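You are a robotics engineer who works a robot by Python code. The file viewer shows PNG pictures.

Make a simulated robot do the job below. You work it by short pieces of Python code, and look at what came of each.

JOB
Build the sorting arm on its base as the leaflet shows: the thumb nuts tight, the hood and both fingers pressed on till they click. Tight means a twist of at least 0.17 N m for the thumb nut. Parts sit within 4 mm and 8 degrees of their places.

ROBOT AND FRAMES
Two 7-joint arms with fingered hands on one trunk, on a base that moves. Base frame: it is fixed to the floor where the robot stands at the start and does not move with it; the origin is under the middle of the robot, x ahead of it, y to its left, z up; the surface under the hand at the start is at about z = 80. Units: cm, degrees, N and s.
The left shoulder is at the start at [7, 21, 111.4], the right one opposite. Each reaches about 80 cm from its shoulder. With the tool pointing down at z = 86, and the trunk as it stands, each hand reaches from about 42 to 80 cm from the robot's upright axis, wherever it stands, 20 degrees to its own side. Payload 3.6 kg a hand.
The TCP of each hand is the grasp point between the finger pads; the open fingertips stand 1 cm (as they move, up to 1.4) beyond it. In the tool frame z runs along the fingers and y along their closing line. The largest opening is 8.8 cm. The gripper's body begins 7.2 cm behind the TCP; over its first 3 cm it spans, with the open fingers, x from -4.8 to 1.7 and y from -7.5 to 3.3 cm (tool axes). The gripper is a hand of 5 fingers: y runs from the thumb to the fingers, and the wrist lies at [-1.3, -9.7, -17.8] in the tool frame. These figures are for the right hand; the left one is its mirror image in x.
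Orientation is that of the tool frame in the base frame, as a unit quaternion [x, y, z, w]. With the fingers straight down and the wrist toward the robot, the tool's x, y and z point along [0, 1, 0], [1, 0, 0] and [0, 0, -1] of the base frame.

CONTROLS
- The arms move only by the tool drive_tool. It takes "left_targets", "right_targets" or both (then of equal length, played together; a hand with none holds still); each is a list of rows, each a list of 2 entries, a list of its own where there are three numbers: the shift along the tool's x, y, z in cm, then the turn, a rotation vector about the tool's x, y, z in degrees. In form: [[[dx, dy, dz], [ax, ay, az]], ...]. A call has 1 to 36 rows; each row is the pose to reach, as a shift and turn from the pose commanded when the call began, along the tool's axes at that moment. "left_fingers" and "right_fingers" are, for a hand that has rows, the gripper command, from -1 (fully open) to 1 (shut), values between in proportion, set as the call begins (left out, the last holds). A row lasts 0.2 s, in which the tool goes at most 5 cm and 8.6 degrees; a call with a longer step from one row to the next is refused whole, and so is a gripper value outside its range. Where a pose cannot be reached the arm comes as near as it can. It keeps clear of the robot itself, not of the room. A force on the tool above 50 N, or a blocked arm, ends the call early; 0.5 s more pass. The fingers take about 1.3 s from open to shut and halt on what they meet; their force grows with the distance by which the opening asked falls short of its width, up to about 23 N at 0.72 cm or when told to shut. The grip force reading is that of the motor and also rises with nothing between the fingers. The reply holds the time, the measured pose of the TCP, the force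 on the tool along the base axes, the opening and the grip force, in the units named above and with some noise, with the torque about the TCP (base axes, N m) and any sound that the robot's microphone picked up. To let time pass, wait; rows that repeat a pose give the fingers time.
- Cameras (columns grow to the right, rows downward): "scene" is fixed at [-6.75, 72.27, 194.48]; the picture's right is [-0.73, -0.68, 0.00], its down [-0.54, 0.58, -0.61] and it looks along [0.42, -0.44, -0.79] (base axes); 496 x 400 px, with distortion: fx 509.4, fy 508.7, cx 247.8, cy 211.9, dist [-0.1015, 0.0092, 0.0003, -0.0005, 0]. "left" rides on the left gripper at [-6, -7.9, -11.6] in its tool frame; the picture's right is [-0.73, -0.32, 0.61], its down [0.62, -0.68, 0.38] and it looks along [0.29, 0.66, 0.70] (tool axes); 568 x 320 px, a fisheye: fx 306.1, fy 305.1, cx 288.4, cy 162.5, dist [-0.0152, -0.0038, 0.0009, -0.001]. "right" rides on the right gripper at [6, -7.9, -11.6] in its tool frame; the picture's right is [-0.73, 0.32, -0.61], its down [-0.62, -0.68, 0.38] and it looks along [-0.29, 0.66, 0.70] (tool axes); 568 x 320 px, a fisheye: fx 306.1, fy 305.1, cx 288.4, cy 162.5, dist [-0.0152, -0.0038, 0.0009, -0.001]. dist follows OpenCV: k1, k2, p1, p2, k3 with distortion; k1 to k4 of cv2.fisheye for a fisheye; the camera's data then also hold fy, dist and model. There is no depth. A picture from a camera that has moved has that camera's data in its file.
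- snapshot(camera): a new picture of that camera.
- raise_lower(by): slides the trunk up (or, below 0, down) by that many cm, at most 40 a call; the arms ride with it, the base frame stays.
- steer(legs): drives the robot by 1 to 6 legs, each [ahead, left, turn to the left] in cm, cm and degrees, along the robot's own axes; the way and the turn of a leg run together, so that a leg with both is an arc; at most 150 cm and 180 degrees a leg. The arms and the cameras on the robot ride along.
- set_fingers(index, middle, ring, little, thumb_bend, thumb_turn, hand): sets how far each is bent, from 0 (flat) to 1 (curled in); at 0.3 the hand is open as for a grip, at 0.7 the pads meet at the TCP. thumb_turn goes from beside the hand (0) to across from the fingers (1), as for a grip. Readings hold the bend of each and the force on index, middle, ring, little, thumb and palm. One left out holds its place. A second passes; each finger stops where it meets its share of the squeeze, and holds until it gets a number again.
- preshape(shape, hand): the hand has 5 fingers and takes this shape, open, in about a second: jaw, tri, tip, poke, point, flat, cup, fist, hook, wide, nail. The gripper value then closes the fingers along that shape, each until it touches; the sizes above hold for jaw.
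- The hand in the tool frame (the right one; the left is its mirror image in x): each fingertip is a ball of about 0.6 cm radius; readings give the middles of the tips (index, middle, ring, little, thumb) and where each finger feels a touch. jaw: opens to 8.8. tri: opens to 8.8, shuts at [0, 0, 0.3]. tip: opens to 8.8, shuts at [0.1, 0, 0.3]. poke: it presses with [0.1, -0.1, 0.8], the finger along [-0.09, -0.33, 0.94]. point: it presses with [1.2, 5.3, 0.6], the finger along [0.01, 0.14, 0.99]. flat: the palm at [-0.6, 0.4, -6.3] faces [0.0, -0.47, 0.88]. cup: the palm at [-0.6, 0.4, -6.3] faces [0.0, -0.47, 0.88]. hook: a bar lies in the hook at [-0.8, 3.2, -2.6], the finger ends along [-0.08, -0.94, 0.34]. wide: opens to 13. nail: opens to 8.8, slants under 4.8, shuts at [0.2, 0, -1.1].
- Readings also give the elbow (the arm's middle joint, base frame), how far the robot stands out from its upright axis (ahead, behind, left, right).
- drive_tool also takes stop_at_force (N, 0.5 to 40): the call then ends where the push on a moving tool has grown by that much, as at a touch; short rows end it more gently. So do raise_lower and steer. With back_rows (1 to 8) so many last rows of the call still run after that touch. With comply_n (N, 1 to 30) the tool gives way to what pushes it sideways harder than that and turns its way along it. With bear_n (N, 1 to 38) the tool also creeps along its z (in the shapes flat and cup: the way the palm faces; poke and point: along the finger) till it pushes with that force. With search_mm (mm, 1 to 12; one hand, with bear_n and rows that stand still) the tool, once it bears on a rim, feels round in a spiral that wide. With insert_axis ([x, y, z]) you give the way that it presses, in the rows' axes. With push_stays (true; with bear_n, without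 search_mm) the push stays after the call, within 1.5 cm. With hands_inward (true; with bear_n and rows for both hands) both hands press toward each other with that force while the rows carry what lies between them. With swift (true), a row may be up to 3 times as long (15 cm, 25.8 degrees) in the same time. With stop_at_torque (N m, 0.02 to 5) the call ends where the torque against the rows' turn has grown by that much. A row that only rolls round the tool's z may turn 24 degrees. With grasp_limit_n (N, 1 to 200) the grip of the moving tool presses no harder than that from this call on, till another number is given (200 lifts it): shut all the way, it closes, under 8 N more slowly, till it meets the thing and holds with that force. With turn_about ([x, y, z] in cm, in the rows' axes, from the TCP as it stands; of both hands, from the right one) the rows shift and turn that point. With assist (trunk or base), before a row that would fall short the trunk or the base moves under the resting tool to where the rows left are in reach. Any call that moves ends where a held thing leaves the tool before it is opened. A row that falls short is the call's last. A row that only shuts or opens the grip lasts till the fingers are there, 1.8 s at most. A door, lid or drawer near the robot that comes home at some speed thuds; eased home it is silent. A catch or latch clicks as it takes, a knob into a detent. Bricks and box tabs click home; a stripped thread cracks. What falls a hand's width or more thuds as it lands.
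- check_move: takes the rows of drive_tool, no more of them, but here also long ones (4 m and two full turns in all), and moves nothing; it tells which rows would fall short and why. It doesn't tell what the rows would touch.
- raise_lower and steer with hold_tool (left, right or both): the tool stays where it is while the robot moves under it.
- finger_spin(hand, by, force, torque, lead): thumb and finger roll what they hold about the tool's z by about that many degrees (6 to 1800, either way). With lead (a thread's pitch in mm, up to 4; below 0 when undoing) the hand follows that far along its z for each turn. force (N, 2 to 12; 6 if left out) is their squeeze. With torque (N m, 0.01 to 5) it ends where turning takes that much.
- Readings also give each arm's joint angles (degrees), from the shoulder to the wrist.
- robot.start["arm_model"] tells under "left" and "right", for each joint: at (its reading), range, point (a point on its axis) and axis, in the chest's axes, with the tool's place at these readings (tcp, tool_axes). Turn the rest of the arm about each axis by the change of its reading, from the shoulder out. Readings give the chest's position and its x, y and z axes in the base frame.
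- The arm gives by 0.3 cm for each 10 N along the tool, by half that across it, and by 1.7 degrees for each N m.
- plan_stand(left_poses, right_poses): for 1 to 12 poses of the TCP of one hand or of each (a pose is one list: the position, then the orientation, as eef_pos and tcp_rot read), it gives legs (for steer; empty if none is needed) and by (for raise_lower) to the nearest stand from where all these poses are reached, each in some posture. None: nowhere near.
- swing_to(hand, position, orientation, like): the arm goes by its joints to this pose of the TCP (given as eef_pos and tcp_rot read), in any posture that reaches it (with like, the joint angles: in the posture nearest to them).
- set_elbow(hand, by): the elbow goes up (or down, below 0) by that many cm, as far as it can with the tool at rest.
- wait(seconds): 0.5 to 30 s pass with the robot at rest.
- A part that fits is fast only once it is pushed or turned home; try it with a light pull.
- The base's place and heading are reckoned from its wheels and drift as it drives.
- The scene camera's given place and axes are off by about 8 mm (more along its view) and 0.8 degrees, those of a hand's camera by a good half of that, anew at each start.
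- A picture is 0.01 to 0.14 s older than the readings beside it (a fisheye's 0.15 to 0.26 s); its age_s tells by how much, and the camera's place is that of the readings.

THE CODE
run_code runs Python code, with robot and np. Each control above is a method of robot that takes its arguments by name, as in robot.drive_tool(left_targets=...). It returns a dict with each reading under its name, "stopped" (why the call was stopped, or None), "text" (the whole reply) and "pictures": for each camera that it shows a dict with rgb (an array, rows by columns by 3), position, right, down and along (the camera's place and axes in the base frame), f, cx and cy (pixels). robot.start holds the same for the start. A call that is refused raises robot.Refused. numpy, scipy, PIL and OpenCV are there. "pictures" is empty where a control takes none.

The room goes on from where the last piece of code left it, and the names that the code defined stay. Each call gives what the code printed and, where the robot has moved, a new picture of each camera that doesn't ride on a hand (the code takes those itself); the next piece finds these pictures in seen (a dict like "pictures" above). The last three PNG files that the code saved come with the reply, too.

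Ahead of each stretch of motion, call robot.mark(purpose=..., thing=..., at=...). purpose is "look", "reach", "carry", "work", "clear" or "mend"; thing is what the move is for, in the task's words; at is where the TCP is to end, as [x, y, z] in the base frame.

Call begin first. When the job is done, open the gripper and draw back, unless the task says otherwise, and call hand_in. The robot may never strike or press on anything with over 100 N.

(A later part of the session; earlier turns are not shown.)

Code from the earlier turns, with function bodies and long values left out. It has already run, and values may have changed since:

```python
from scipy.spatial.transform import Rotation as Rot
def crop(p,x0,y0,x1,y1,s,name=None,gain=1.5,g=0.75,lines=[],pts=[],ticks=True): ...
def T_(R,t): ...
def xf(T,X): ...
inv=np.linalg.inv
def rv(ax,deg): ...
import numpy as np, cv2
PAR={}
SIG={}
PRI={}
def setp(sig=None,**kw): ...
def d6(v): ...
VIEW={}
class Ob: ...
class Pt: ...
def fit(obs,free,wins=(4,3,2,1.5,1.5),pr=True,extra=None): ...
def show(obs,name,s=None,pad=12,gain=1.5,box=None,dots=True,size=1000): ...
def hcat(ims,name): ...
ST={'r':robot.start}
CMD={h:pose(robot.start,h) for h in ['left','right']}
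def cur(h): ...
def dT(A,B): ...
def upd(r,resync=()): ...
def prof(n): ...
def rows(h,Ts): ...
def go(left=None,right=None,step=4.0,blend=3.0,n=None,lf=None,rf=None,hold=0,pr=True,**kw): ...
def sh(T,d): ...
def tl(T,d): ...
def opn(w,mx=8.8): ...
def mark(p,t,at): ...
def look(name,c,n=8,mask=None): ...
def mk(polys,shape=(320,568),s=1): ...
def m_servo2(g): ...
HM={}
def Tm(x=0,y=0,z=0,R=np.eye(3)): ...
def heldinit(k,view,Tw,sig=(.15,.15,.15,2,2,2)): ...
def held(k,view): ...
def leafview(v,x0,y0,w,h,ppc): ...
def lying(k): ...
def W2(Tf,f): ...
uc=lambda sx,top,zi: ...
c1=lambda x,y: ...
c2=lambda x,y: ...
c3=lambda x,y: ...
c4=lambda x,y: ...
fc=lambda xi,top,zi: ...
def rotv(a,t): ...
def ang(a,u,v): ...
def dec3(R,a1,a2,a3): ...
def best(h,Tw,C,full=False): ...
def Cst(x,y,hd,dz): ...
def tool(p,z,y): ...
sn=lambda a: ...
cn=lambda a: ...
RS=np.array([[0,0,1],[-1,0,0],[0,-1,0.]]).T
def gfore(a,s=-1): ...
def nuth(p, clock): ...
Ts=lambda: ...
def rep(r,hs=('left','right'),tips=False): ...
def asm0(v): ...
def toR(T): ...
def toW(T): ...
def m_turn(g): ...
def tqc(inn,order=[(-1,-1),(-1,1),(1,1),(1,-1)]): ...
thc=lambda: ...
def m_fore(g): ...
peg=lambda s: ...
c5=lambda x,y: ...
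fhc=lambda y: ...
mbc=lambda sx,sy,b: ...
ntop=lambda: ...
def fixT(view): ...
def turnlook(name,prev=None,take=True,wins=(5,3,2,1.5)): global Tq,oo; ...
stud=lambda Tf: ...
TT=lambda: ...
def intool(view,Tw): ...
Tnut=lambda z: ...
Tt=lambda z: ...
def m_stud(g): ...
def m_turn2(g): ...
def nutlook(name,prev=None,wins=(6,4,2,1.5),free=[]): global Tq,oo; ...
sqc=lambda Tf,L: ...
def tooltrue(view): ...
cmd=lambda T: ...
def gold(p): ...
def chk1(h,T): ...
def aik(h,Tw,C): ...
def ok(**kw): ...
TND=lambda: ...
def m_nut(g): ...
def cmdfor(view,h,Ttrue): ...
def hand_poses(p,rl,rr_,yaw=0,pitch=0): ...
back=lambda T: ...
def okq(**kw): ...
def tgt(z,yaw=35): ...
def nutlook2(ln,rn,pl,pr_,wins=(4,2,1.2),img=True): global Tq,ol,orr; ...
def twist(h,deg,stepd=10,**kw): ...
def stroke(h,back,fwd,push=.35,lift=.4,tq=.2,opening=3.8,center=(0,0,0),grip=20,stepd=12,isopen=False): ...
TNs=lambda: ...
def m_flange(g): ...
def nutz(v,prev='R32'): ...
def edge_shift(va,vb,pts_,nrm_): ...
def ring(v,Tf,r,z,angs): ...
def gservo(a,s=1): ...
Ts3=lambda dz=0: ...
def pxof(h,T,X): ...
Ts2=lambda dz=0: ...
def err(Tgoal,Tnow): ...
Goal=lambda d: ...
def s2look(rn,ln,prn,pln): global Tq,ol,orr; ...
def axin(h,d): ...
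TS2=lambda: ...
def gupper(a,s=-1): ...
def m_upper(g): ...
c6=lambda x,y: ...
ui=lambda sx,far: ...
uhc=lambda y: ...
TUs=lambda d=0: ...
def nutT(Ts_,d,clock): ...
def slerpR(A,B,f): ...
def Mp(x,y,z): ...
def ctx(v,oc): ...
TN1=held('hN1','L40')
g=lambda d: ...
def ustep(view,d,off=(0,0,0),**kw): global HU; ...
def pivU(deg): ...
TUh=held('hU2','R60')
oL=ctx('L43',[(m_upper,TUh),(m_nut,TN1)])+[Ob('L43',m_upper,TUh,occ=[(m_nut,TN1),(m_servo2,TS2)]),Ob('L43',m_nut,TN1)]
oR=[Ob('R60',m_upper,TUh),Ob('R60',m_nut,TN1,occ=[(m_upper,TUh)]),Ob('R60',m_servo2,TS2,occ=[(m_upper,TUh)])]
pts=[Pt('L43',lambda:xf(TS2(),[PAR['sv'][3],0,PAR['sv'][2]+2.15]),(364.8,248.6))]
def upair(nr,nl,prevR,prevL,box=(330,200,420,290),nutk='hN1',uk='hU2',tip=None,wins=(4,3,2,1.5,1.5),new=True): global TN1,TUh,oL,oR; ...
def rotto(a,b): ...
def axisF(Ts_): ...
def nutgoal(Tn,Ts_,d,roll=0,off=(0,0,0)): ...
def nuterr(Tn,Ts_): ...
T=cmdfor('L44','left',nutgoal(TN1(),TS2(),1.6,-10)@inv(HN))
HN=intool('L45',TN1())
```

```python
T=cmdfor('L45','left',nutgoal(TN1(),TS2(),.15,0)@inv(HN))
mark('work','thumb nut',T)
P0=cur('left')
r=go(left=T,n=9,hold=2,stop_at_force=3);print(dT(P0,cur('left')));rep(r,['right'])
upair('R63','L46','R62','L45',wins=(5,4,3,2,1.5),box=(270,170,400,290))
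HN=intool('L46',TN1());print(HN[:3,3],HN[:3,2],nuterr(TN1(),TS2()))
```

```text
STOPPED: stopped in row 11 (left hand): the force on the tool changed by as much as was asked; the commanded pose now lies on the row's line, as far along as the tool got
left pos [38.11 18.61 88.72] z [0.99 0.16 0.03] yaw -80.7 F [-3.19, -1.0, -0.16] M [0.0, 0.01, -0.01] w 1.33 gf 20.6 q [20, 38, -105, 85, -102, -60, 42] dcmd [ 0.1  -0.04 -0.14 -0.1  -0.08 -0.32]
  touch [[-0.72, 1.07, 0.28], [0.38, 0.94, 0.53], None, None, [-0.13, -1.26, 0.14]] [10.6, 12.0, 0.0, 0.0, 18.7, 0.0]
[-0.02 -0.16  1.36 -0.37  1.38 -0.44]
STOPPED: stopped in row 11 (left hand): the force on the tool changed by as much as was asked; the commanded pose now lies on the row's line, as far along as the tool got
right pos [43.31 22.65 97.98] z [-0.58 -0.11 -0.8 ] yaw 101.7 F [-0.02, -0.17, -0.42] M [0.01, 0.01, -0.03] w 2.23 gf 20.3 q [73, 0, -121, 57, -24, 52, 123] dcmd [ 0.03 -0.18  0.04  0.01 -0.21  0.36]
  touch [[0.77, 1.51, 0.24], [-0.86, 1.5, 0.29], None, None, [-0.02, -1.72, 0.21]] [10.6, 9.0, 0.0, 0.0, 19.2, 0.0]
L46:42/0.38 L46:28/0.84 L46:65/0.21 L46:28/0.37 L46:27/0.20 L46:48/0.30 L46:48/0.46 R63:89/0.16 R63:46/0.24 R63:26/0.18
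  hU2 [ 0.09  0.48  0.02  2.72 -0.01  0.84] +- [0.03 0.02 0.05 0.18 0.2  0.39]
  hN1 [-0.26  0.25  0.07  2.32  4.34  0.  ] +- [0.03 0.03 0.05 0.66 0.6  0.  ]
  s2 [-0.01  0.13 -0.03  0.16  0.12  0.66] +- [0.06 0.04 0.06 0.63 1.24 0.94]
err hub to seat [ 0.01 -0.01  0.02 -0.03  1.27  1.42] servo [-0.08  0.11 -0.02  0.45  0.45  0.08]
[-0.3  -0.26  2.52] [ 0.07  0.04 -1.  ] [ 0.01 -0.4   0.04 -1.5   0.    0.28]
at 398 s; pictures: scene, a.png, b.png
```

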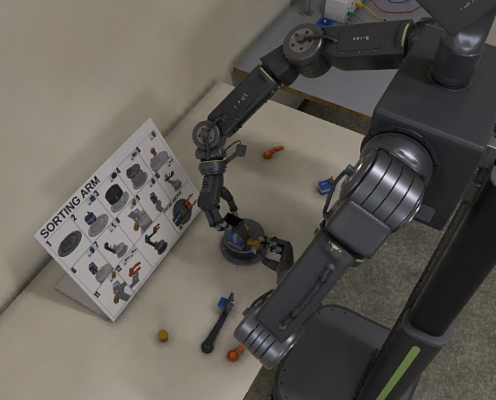

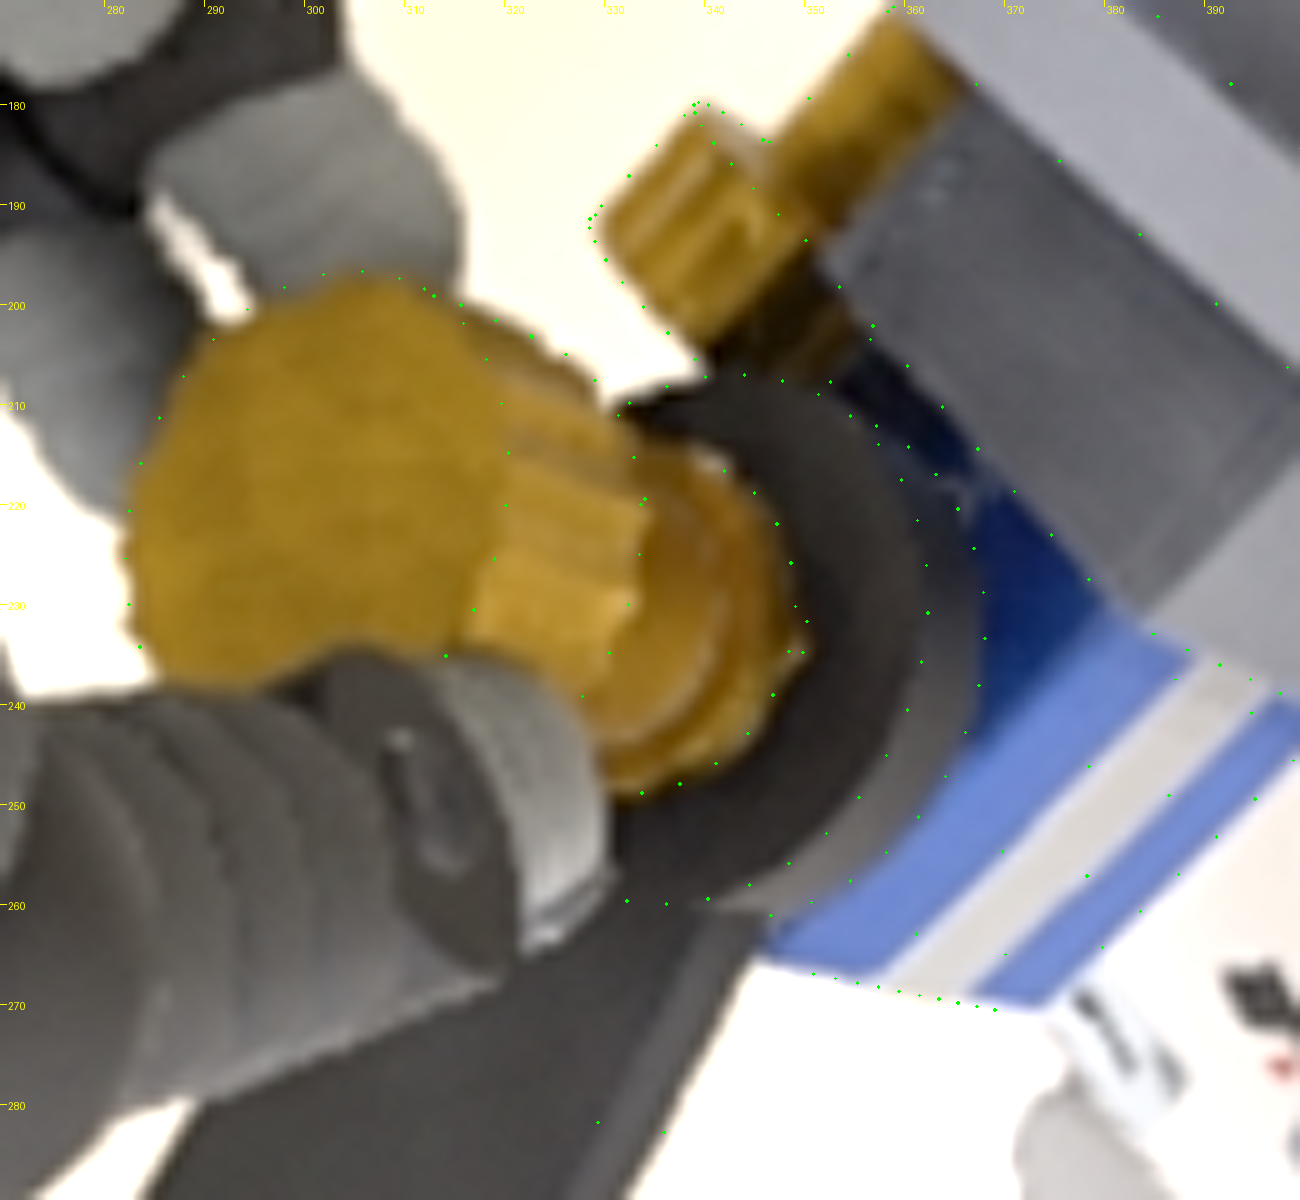

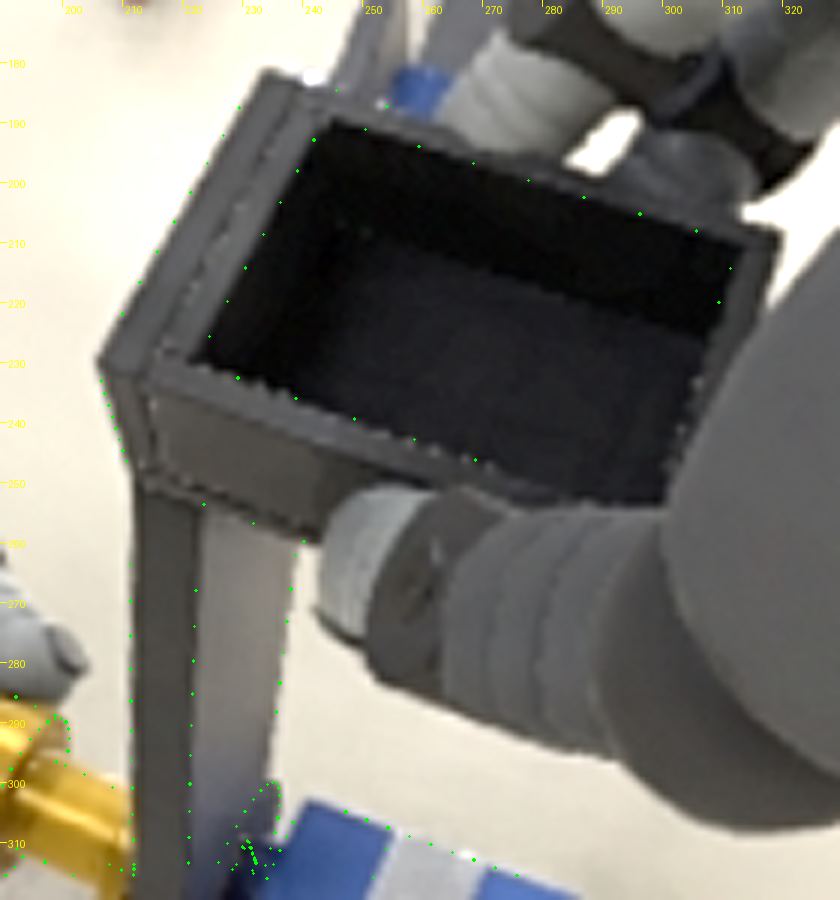

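```python
def about(A,T,deg,adv=0):
    "T turned clockwise (seen from outside) about the z of A and moved in by adv"
    return A@T_(rv([0,0,1],-deg),[0,0,-adv])@inv(A)@T
def arc(A,T,deg,adv0=0,pitch=.1,stepd=8):
    n=int(np.ceil(abs(deg)/stepd));return [about(A,T,deg*s,adv0*min(1,3*s)+pitch*deg*s/360) for s in np.linspace(0,1,n+1)[1:]]
def play(h,Ts,pr=True,**kw):
    r=upd(robot.drive_tool(**{h+'_targets':rows(h,Ts)},**kw));CMD[h]=Ts[-1]
    if pr: rep(r,[h])
    e=dT(CMD[h],cur(h))
    if r['stopped'] or np.linalg.norm(e[:3])>.6 or np.linalg.norm(e[3:])>2.5: CMD[h]=cur(h)
    return r
def canplay(h,Ts):
    t=robot.check_move(**{h+'_targets':rows(h,Ts)})['text'].split('\n')[0];return True if 'every row is in reach' in t else t[:260]
def FM(r,h):
    Rm=Tm()[:3,:3];return np.round(Rm.T@np.array(r.get(h+'_mean force',r[h+'_force'])),1),np.round(Rm.T@np.array(r[h+'_torque']),3)
def clock(T):
    y=Tm()[:3,:3].T@T[:3,1];return np.degrees(np.arctan2(-y[0],-y[2]))
Acmd=CMD['left']@inv(tooltrue('L46'))@axisF(TS2())
print(clock(CMD['left']),xf(inv(CMD['left']),Acmd[:3,3]))
for dg in (110,130,150): print(dg,canplay('left',arc(Acmd,CMD['left'],dg,.05)))
```

```text
-80.53463597170506 [-0.36 -0.27  2.92]
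110 True
130 True
150 True
at 398 s; pictures: scene
```

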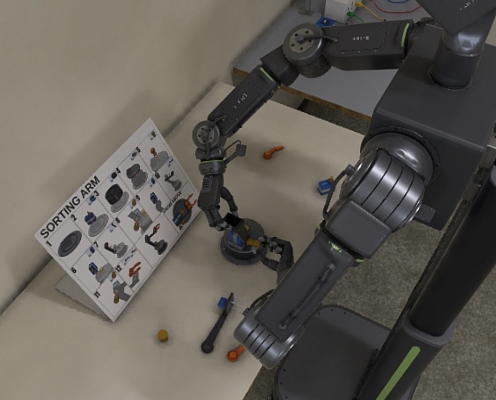

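```python
mark('work','thumb nut',CMD['left'])
r=play('left',arc(Acmd,CMD['left'],130,.08),stop_at_torque=.2,stop_at_force=7);print(FM(r,'left'),FM(r,'right'),clock(cur('left')),r['left_elbow'])
print(xf(inv(Acmd),cur('left')[:3,3]),xf(inv(Acmd),CMD['left'][:3,3]))
look('L47','left',mask=HM['leftN']);look('R64','right',mask=HM['rightU'])
hcat([crop(VIEW['L47'],250,150,420,320,5,gain=2),crop(VIEW['R64'],150,170,330,320,5,gain=2)],'a.png')
```

```text
left pos [38.2  18.65 88.25] z [ 0.98  0.2  -0.06] yaw 104.6 F [-2.2, -1.9, -0.2] M [-0.03, -0.04, -0.02] w 1.4 gf 19.8 q [-10, 10, -59, 83, -69, -82, -129] dcmd [ 0.1  -0.12 -0.02 -0.07  0.09  0.02]
  touch [[-0.71, 0.97, 0.26], [0.37, 0.86, 0.55], None, None, [-0.2, -1.33, 0.21]] [9.6, 11.7, 0.1, 0.0, 19.8, 0.0]
(array([ 1.3, -2.6, -0.2]), array([ 0.03, -0.04, -0.02])) (array([-0.4, -0.4,  0.1]), array([-0.04,  0.06, -0.03])) 49.52829979245134 [5.53, 26.99, 107.58]
[-0.28 -0.17  2.85] [-0.28 -0.02  2.83]
at 403 s; pictures: scene, a.png
```

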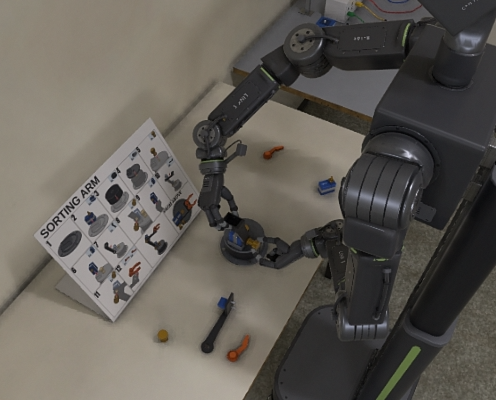

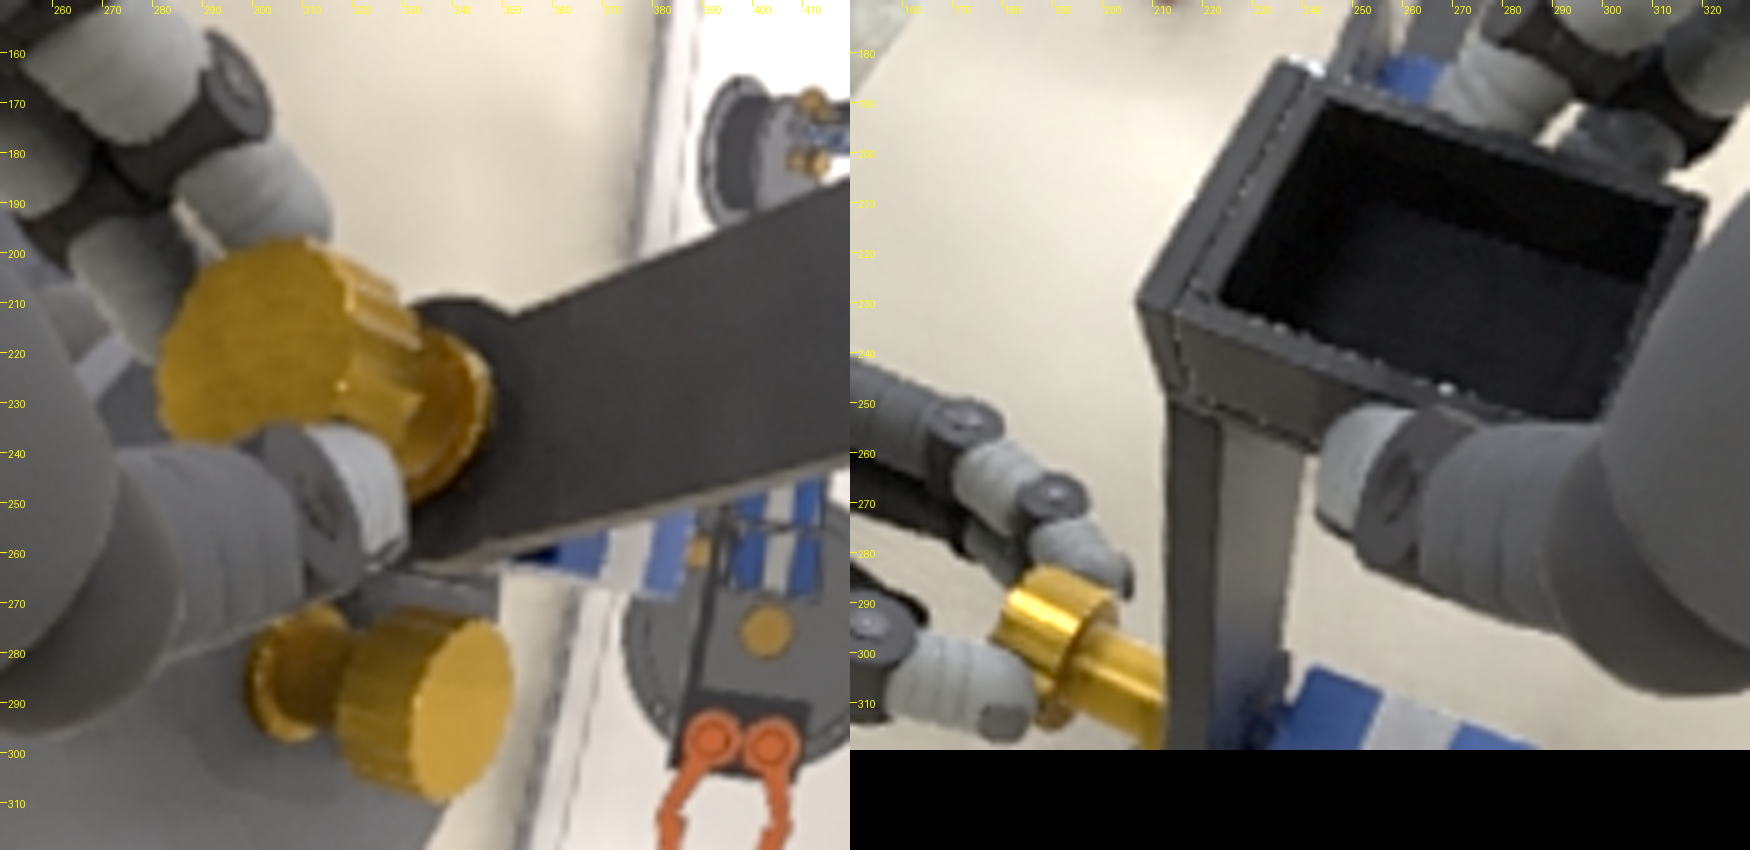

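```python
B0=CMD['left'].copy()
Ts_=[about(Acmd,B0,0,-.42*s) for s in (.25,.5,.75,1,1,1)]
r=play('left',Ts_,stop_at_force=5.5);print(FM(r,'left'),FM(r,'right'));print(xf(inv(Acmd),cur('left')[:3,3]),xf(inv(Acmd),CMD['left'][:3,3]))
look('L48','left',mask=HM['leftN']);look('R65','right',mask=HM['rightU'])
hcat([crop(VIEW['L48'],250,150,420,320,5,gain=2),crop(VIEW['R65'],150,170,330,320,5,gain=2)],'a.png')
```

```text
left pos [37.94 18.55 88.28] z [ 0.98  0.2  -0.06] yaw 104.5 F [2.32, -0.74, -0.36] M [-0.02, -0.01, -0.01] w 1.39 gf 19.4 q [-15, 6, -52, 83, -76, -76, -130] dcmd [ 0.1  -0.18  0.13  0.01  0.11  0.1 ]
  touch [[-0.68, 1.01, 0.34], [0.37, 0.89, 0.43], None, None, [-0.09, -1.33, 0.17]] [9.3, 12.2, 0.0, 0.0, 18.6, 0.0]
(array([ 1.3,  2.1, -0.4]), array([ 0.01, -0.02, -0.01])) (array([-0.6, -0.3, -1. ]), array([-0.01,  0.06,  0.02]))
[-0.25 -0.22  3.12] [-0.28 -0.02  3.25]
at 404 s; pictures: scene, a.png
```

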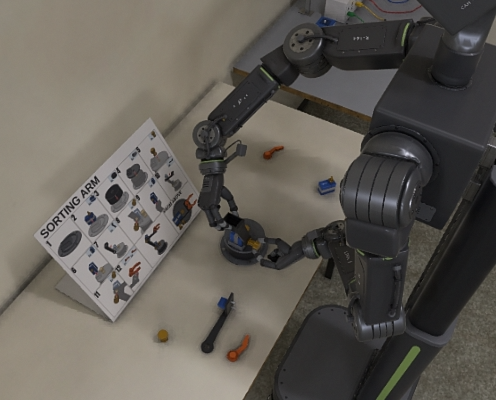

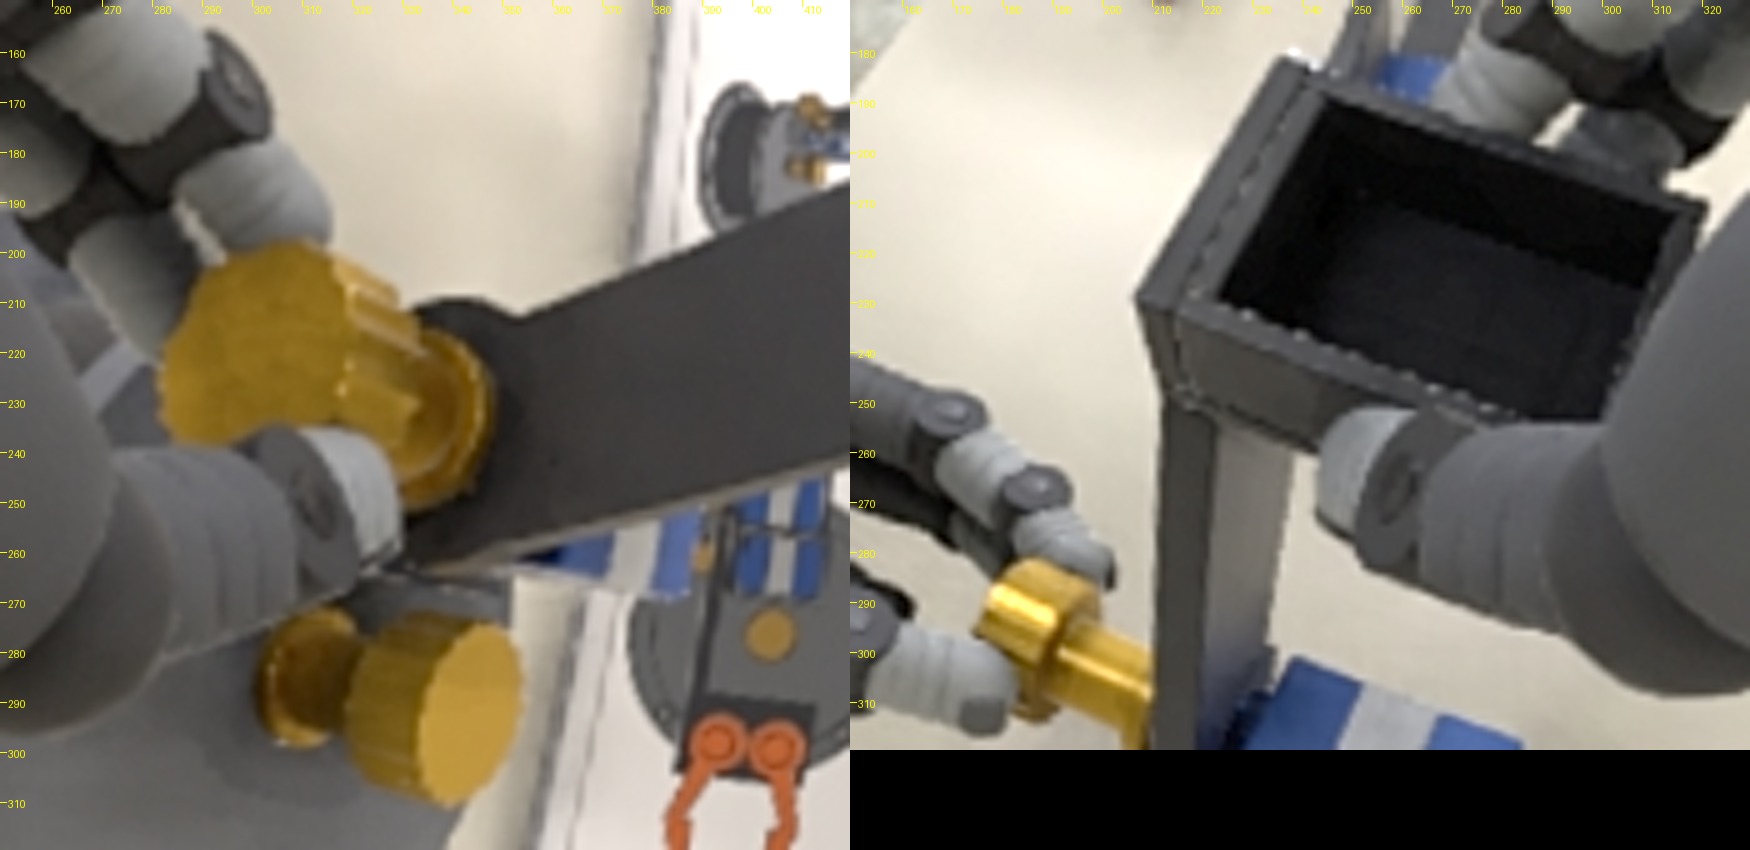

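```python
def onaxis(A,d,ck):
    "tool on the z of A, TCP d out from its origin, wrist at this clock angle"
    Rm=A[:3,:3]@RS.T;return T_(Rm,A[:3,3])@tool([0,-d,0],[0,1,0],[-sn(ck),0,-cn(ck)])
def roll(T,deg): return T@T_(rv([0,0,1],deg),[0,0,0])
def nstroke(A,d,c0,c1,stepd=12,tq=.22,push=.1,grip=20,h='left',other='right',isopen=False,sf=8):
    k=h+'_targets';f=h+'_fingers';Z=[[[0,0,0],[0,0,0]]]
    if not isopen: upd(robot.drive_tool(**{k:Z,f:opn(3.8)}))
    cn_=clock(CMD[h]);S=onaxis(A,d,cn_);n=max(int(np.ceil(abs(c0-cn_)/20))+2,3)
    Ts_=[S]+[roll(S,(c0-cn_)*s) for s in prof(n)]
    r=play(h,Ts_,pr=False)
    if r['stopped']: rep(r,[h]);return r
    r=upd(robot.drive_tool(**{k:Z,f:1.0},grasp_limit_n=grip));F0=FM(r,h);w=r[h+'_gripper_width']
    S=tl(CMD[h],[0,0,push]);n=int(np.ceil((c1-c0)/stepd))
    Ts_=[S]+[roll(S,(c1-c0)*s) for s in np.linspace(0,1,n+1)[1:]]
    r=play(h,Ts_,pr=False,stop_at_torque=tq,stop_at_force=sf)
    ex={k:v for k,v in r.items() if 'sound' in k or 'heard' in k}
    print('grip w',w,'F',F0[0],'| end clock %.0f'%clock(cur(h)),*FM(r,h),'w',r[h+'_gripper_width'],'| other',*FM(r,other),(r['stopped'] or '')[:90],ex,np.round(r[h+'_joint angles']).astype(int).tolist())
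    return r
print([k for k in ST['r'] if k not in robot.start])
mark('work','thumb nut',CMD['left'])
for i in range(3):
    r=nstroke(Acmd,2.9-.04*i,-80,50)
    if r['stopped']: break
look('L49','left',mask=HM['leftN']);look('R66','right',mask=HM['rightU'])
hcat([crop(VIEW['L49'],250,150,420,320,5,gain=2),crop(VIEW['R66'],150,170,330,320,5,gain=2)],'a.png')
```

```text
['left_mean force', 'left_touch', 'right_mean force', 'right_touch', "left joints allow a turn about the tool's z of"]
grip w 1.97 F [ 0.5 -0.   0.3] | end clock 50 [ 0.6 -0.6 -0.3] [-0.04 -0.04  0.02] w 1.54 | other [ 0.5 -0.3 -1. ] [ 0.01 -0.02  0.04]  {} [-16, 5, -50, 80, -82, -74, -127]
grip w 1.72 F [ 0.6 -0.1 -0.2] | end clock 50 [3.7 0.5 0.4] [-0.02 -0.07 -0.07] w 1.62 | other [-1.8  0.3  0.6] [-0.01  0.02  0.04]  {} [-16, 5, -50, 80, -81, -74, -127]
grip w 1.63 F [ 0.8 -0.1  0. ] | end clock 50 [ 1.4 -0.9 -0.6] [-0.05  0.    0.01] w 1.45 | other [ 0.1 -0.   1.5] [ 0.03  0.03 -0.03]  {} [-17, 4, -49, 80, -82, -73, -127]
at 431 s; pictures: scene, a.png
```

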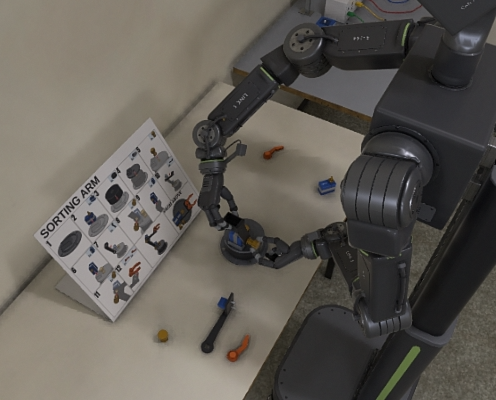

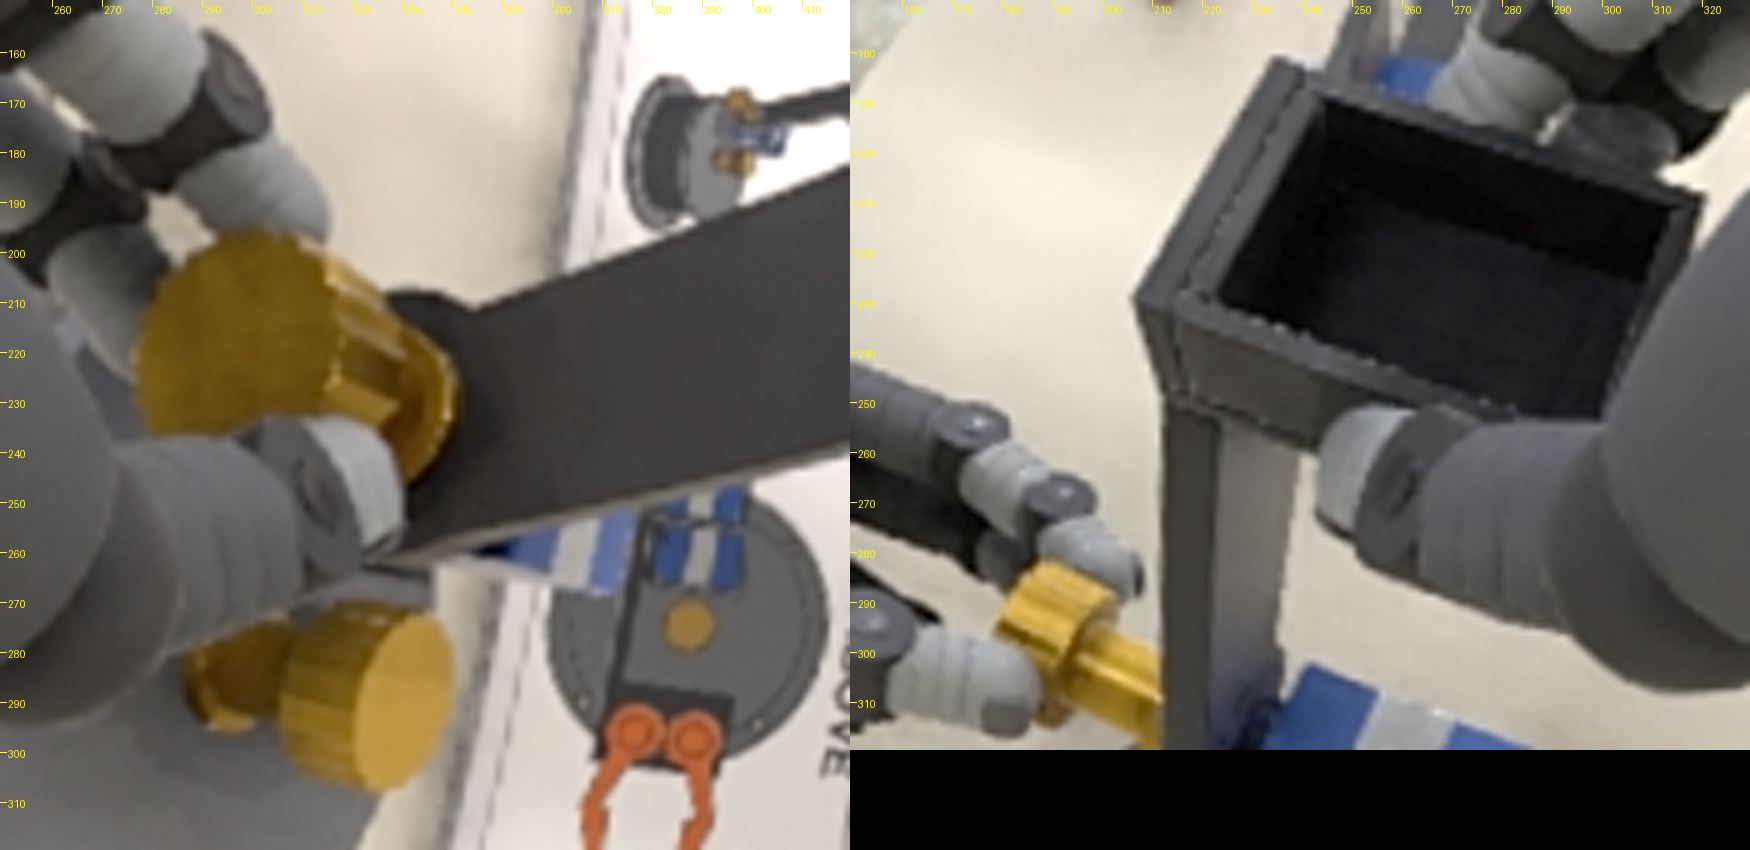

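```python
def extras(r):
    known=set(robot.start.keys());return {k:v for k,v in r.items() if k not in known and not any(s in k for s in ('mean force','_touch','stopped in','joints allow'))}
_upd=upd
def upd(r,resync=()):
    for ln in r['text'].split('\n'):
        if any(w in ln.lower() for w in ('sound','micro','heard')): print('>>>',ln[:200]);SOUNDS.append((r['time'],ln))
    return _upd(r,resync)
SOUNDS=[]
for i in range(5):
    r=nstroke(Acmd,2.78-.035*i,-80,50,stepd=8,tq=.21)
    if r['stopped']: break
rep(r)
look('L50','left',mask=HM['leftN']);look('R67','right',mask=HM['rightU'])
hcat([crop(VIEW['L50'],250,150,420,320,5,gain=2),crop(VIEW['R67'],150,170,330,320,5,gain=2)],'a.png')
```

```text
grip w 1.79 F [ 0.4 -0.1  0. ] | end clock 50 [ 2.4 -0.2 -0.6] [-0.01 -0.02  0.02] w 1.63 | other [-0.6  0.4 -1.4] [ 0.01  0.02 -0.04]  {} [-16, 4, -49, 80, -82, -74, -127]
grip w 1.75 F [ 0.4 -0.1 -0.1] | end clock 50 [-0.1  0.4  0.2] [-0.01 -0.02 -0.01] w 1.58 | other [-1.2  0.8  0.6] [0.01 0.04 0.02]  {} [-16, 4, -49, 80, -82, -74, -127]
grip w 1.57 F [ 0.7 -0.2 -0.2] | end clock 50 [ 0.3 -0.2  0.2] [-0.02 -0.03 -0.02] w 1.37 | other [-1.2  0.9 -0.1] [-0.05  0.02  0.02]  {} [-15, 5, -51, 80, -81, -75, -127]
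grip w 1.76 F [0.3 0.1 0.3] | end clock 50 [4.1 1.1 0.6] [ 0.   -0.03 -0.02] w 1.52 | other [-2.2  0.1  2.1] [ 0.06  0.06 -0.06]  {} [-16, 4, -50, 80, -82, -74, -127]
grip w 1.46 F [ 0.6 -0.3  0.2] | end clock 50 [ 1.2  0.1 -0.3] [0.   0.01 0.  ] w 1.38 | other [-0.3  0.6  1.4] [-0.01 -0.01 -0.04]  {} [-16, 4, -50, 80, -81, -74, -127]
left pos [38.58 18.78 88.41] z [ 0.98  0.2  -0.  ] yaw 101.6 F [0.4, -1.1, -0.3] M [0.01, 0.0, 0.0] w 1.38 gf 14.2 q [-16, 4, -50, 80, -81, -74, -127] dcmd [ 0.17 -0.02  0.09  0.1   0.    0.11]
  touch [[-0.6, 0.96, 0.38], [0.5, 0.93, 0.33], None, None, [0.02, -1.23, 0.2]] [7.7, 8.4, 0.0, 0.0, 13.5, 0.0]
right pos [43.36 22.62 97.95] z [-0.58 -0.11 -0.8 ] yaw 102.0 F [0.5, 0.4, 1.4] M [-0.01, 0.01, -0.04] w 2.3 gf 20.0 q [73, 0, -121, 57, -24, 52, 123] dcmd [-0.02 -0.22  0.04  0.08 -0.18  0.13]
  touch [[0.64, 1.48, 0.27], [-0.74, 1.42, 0.24], None, None, [-0.05, -1.71, 0.18]] [9.7, 10.0, 0.1, 0.0, 19.1, 0.0]
at 483 s; pictures: scene, a.png
```

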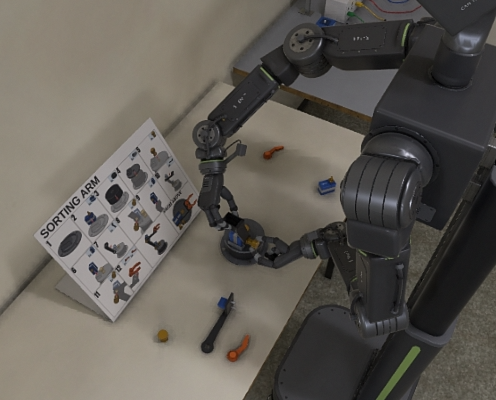

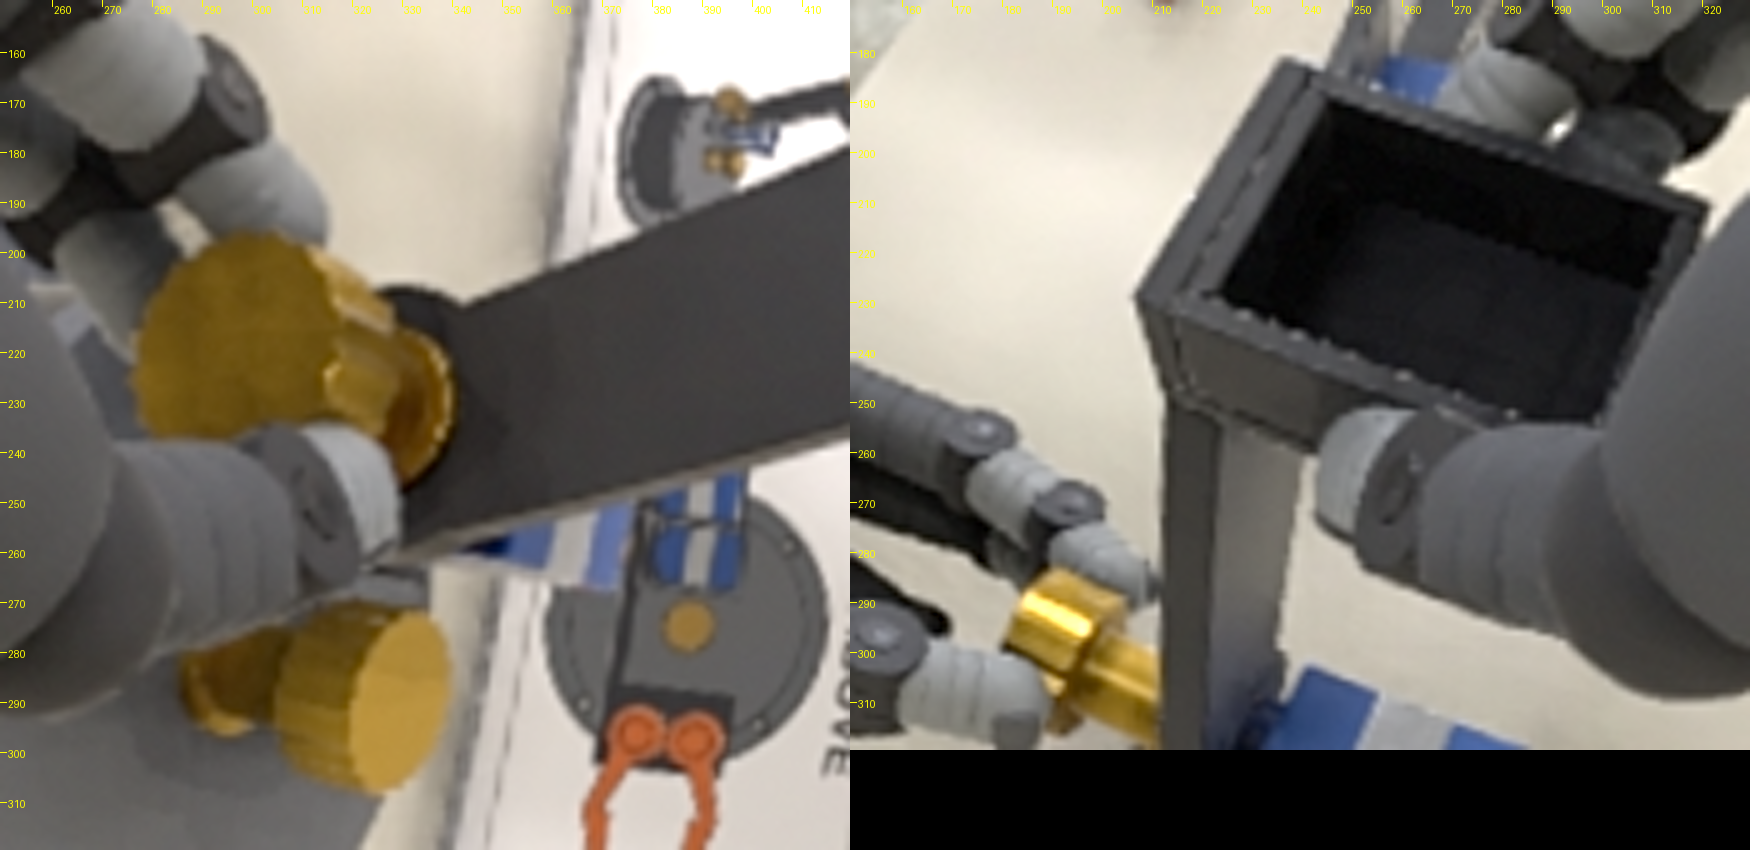

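```python
setp([.3],nz2=[.15])
TN2s=lambda:axisF(TS2())@T_(np.eye(3),[0,0,PAR['nz2'][0]])
for n,p in (('R67','R63'),('L50','L46')):
    SIG['v_'+n]=np.array([.15,.15,.15,.3,.3,.3]);PAR['v_'+n]=PAR['v_'+p].copy();PRI['v_'+n]=PAR['v_'+p].copy()
VIEW['R67']['mask']=HM['rightU']|mk([[(0,200),(150,235),(180,255),(200,265),(215,285),(205,292),(200,283),(186,281),(180,296),(190,305),(190,320),(0,320)]])
TUh=held('hU2','R67')
oL=ctx('L50',[(m_upper,TUh),(m_nut,TN2s)])+[Ob('L50',m_upper,TUh,occ=[(m_nut,TN2s),(m_servo2,TS2)]),Ob('L50',m_nut,TN2s)]
oR=[Ob('R67',m_upper,TUh),Ob('R67',m_nut,TN2s,occ=[(m_upper,TUh)]),Ob('R67',m_servo2,TS2,occ=[(m_upper,TUh)])]
fit(oL+oR,['v_L50','v_R67','hU2','nz2','s2'],wins=(5,4,3,2,1.5))
show(oL,'a.png',box=(250,150,420,320),s=6,gain=2.5);show(oR,'b.png',box=(160,170,330,320),s=6,gain=2.5)
print('err hub to seat',err(TUs(0),TUh()),'servo',dT(Ts2()@d6(PAR['s2_0']),TS2()))
```

```text
L50:2/0.16 L50:0/0.00 L50:0/0.00 L50:22/0.60 L50:14/0.31 L50:95/0.35 L50:25/0.53 R67:83/0.23 R67:32/0.45 R67:20/0.27
  hU2 [ 0.11  0.5   0.04  2.87 -0.32 -0.25] +- [0.03 0.02 0.06 0.18 0.2  0.37]
  nz2 [0.13] +- [0.03]
  s2 [ 0.02 -0.2  -0.02 -0.73  0.61 -1.46] +- [0.06 0.04 0.08 0.32 0.37 1.29]
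err hub to seat [ 0.11  0.01 -0.03  0.43 -1.29  1.5 ] servo [-0.05 -0.22 -0.02 -0.45  0.96 -2.04]
at 483 s; pictures: a.png, b.png
```

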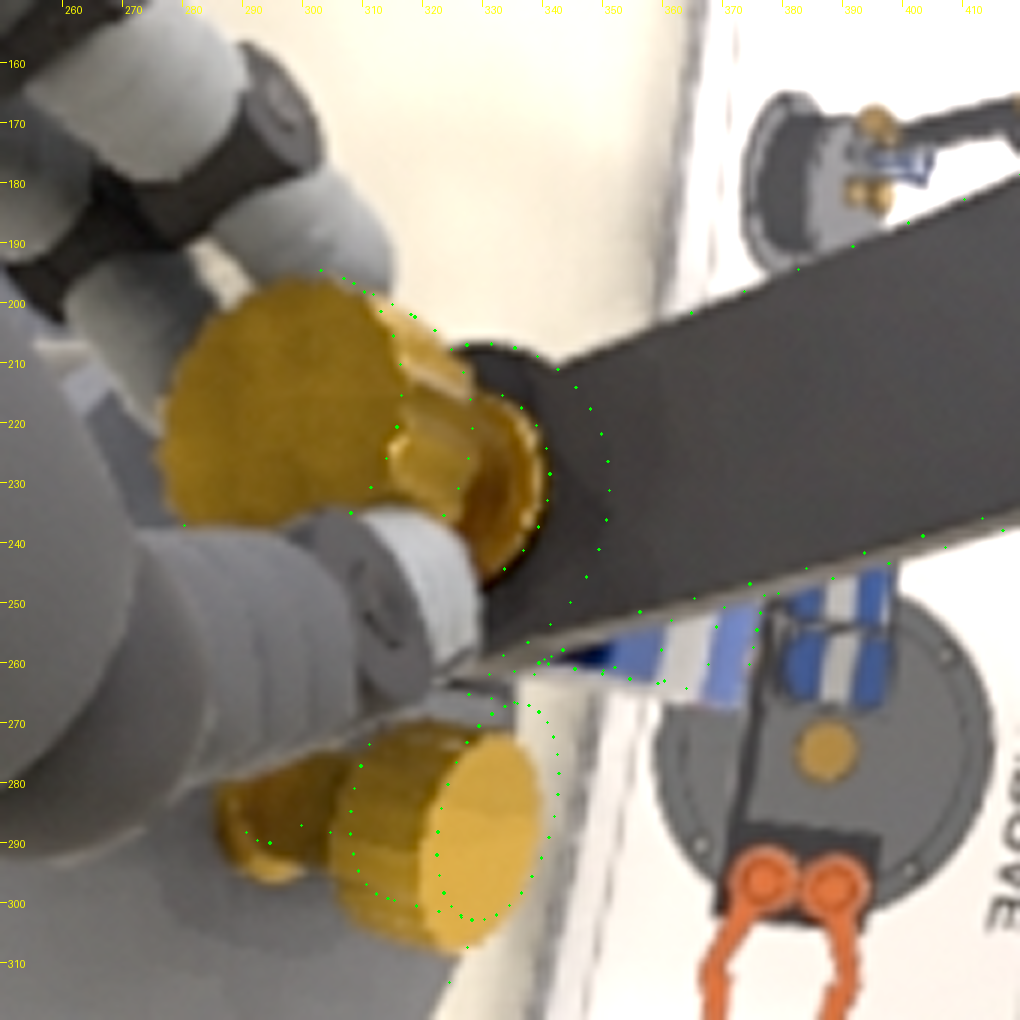

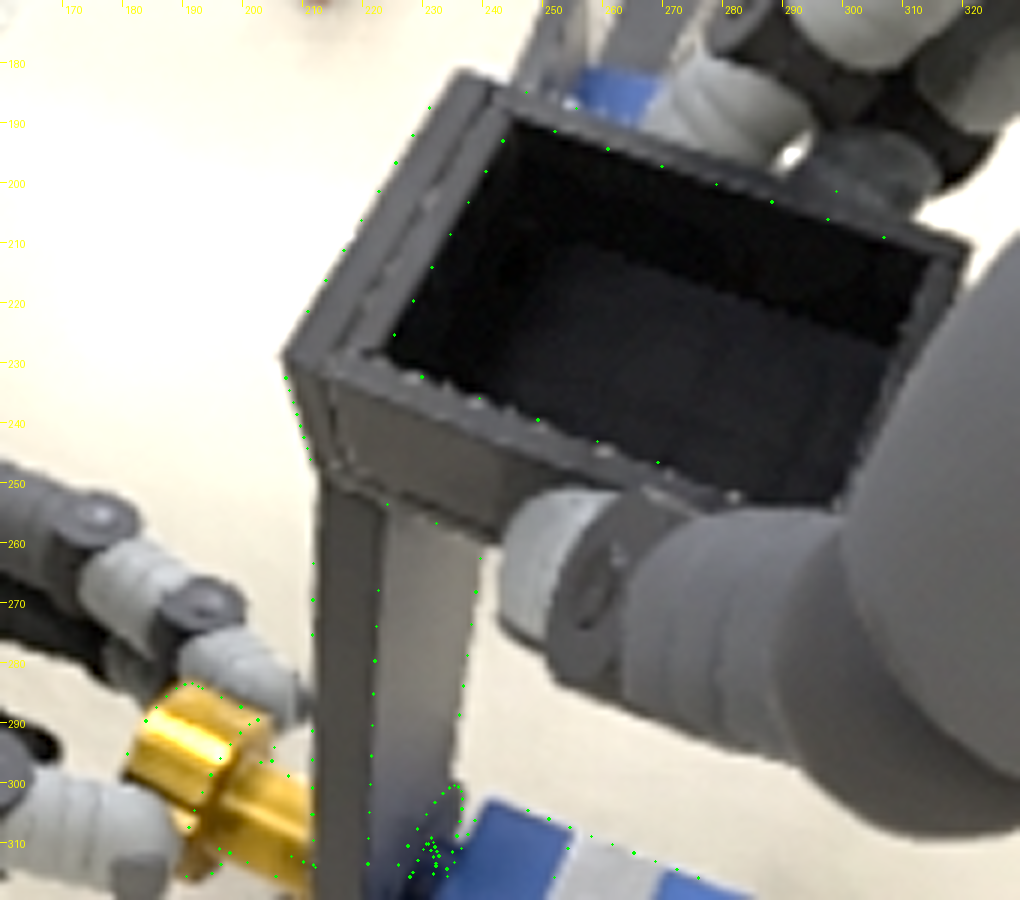

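```python
PAR['s2']=np.array([-0.01,0.08,0,0.16,0.3,0.3])
for i in range(4):
    r=nstroke(Acmd,2.66-.025*i,-80,50,stepd=8,tq=.21)
    if r['stopped']: break
rep(r)
look('L51','left',mask=HM['leftN']);look('R68','right',mask=HM['rightU'])
hcat([crop(VIEW['L51'],250,150,420,320,5,gain=2),crop(VIEW['R68'],150,170,330,320,5,gain=2)],'a.png')
```

```text
grip w 1.45 F [ 0.5 -0.  -0.1] | end clock 50 [-0.2 -0.1  0.1] [-0.01 -0.04 -0.05] w 1.55 | other [-0.9 -1.  -0.1] [ 0.03  0.03 -0.01]  {} [-16, 4, -49, 80, -82, -73, -127]
grip w 1.64 F [ 0.6 -0.2  0. ] | end clock 50 [ 2.6 -0.7  0. ] [-0.01 -0.05 -0.02] w 1.57 | other [-1.   2.1  0. ] [-0.01  0.04 -0.04]  {} [-16, 5, -50, 80, -81, -74, -127]
grip w 1.5 F [ 1.2 -0.1 -0. ] | end clock 23 [3.8 0.5 0.1] [-0.05 -0.17 -0.03] w 1.41 | other [0.4 0.9 0.2] [ 0.03  0.04 -0.1 ] stopped in row 16 (left hand): the torque grew by the amount asked; the commanded pose is  {} [-17, 13, -51, 93, -66, -62, -114]
STOPPED: stopped in row 16 (left hand): the torque grew by the amount asked; the commanded pose is now the measured one
left pos [38.53 18.6  88.42] z [ 0.98  0.19 -0.  ] yaw 101.8 F [1.4, -3.6, 0.1] M [-0.18, 0.01, -0.03] w 1.41 gf 20.5 q [-17, 13, -51, 93, -66, -62, -114] dcmd [ 0.  0. -0. -0. -0.  0.]
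  touch [[-0.6, 1.09, 0.38], [0.57, 0.97, 0.34], None, None, [-0.2, -1.07, 0.14]] [9.7, 15.5, 0.0, 0.0, 18.4, 0.1]
right pos [43.41 22.7  97.91] z [-0.58 -0.1  -0.81] yaw 101.8 F [1.0, -0.2, 0.2] M [0.05, -0.02, -0.1] w 2.22 gf 20.0 q [73, 0, -121, 57, -24, 52, 123] dcmd [-0.1  -0.16  0.03 -0.05 -0.33  0.22]
  touch [[0.64, 1.53, 0.37], [-0.81, 1.45, 0.26], None, None, [0.02, -1.57, 0.24]] [9.8, 8.5, 0.0, 0.0, 18.3, 0.0]
at 515 s; pictures: scene, a.png
```

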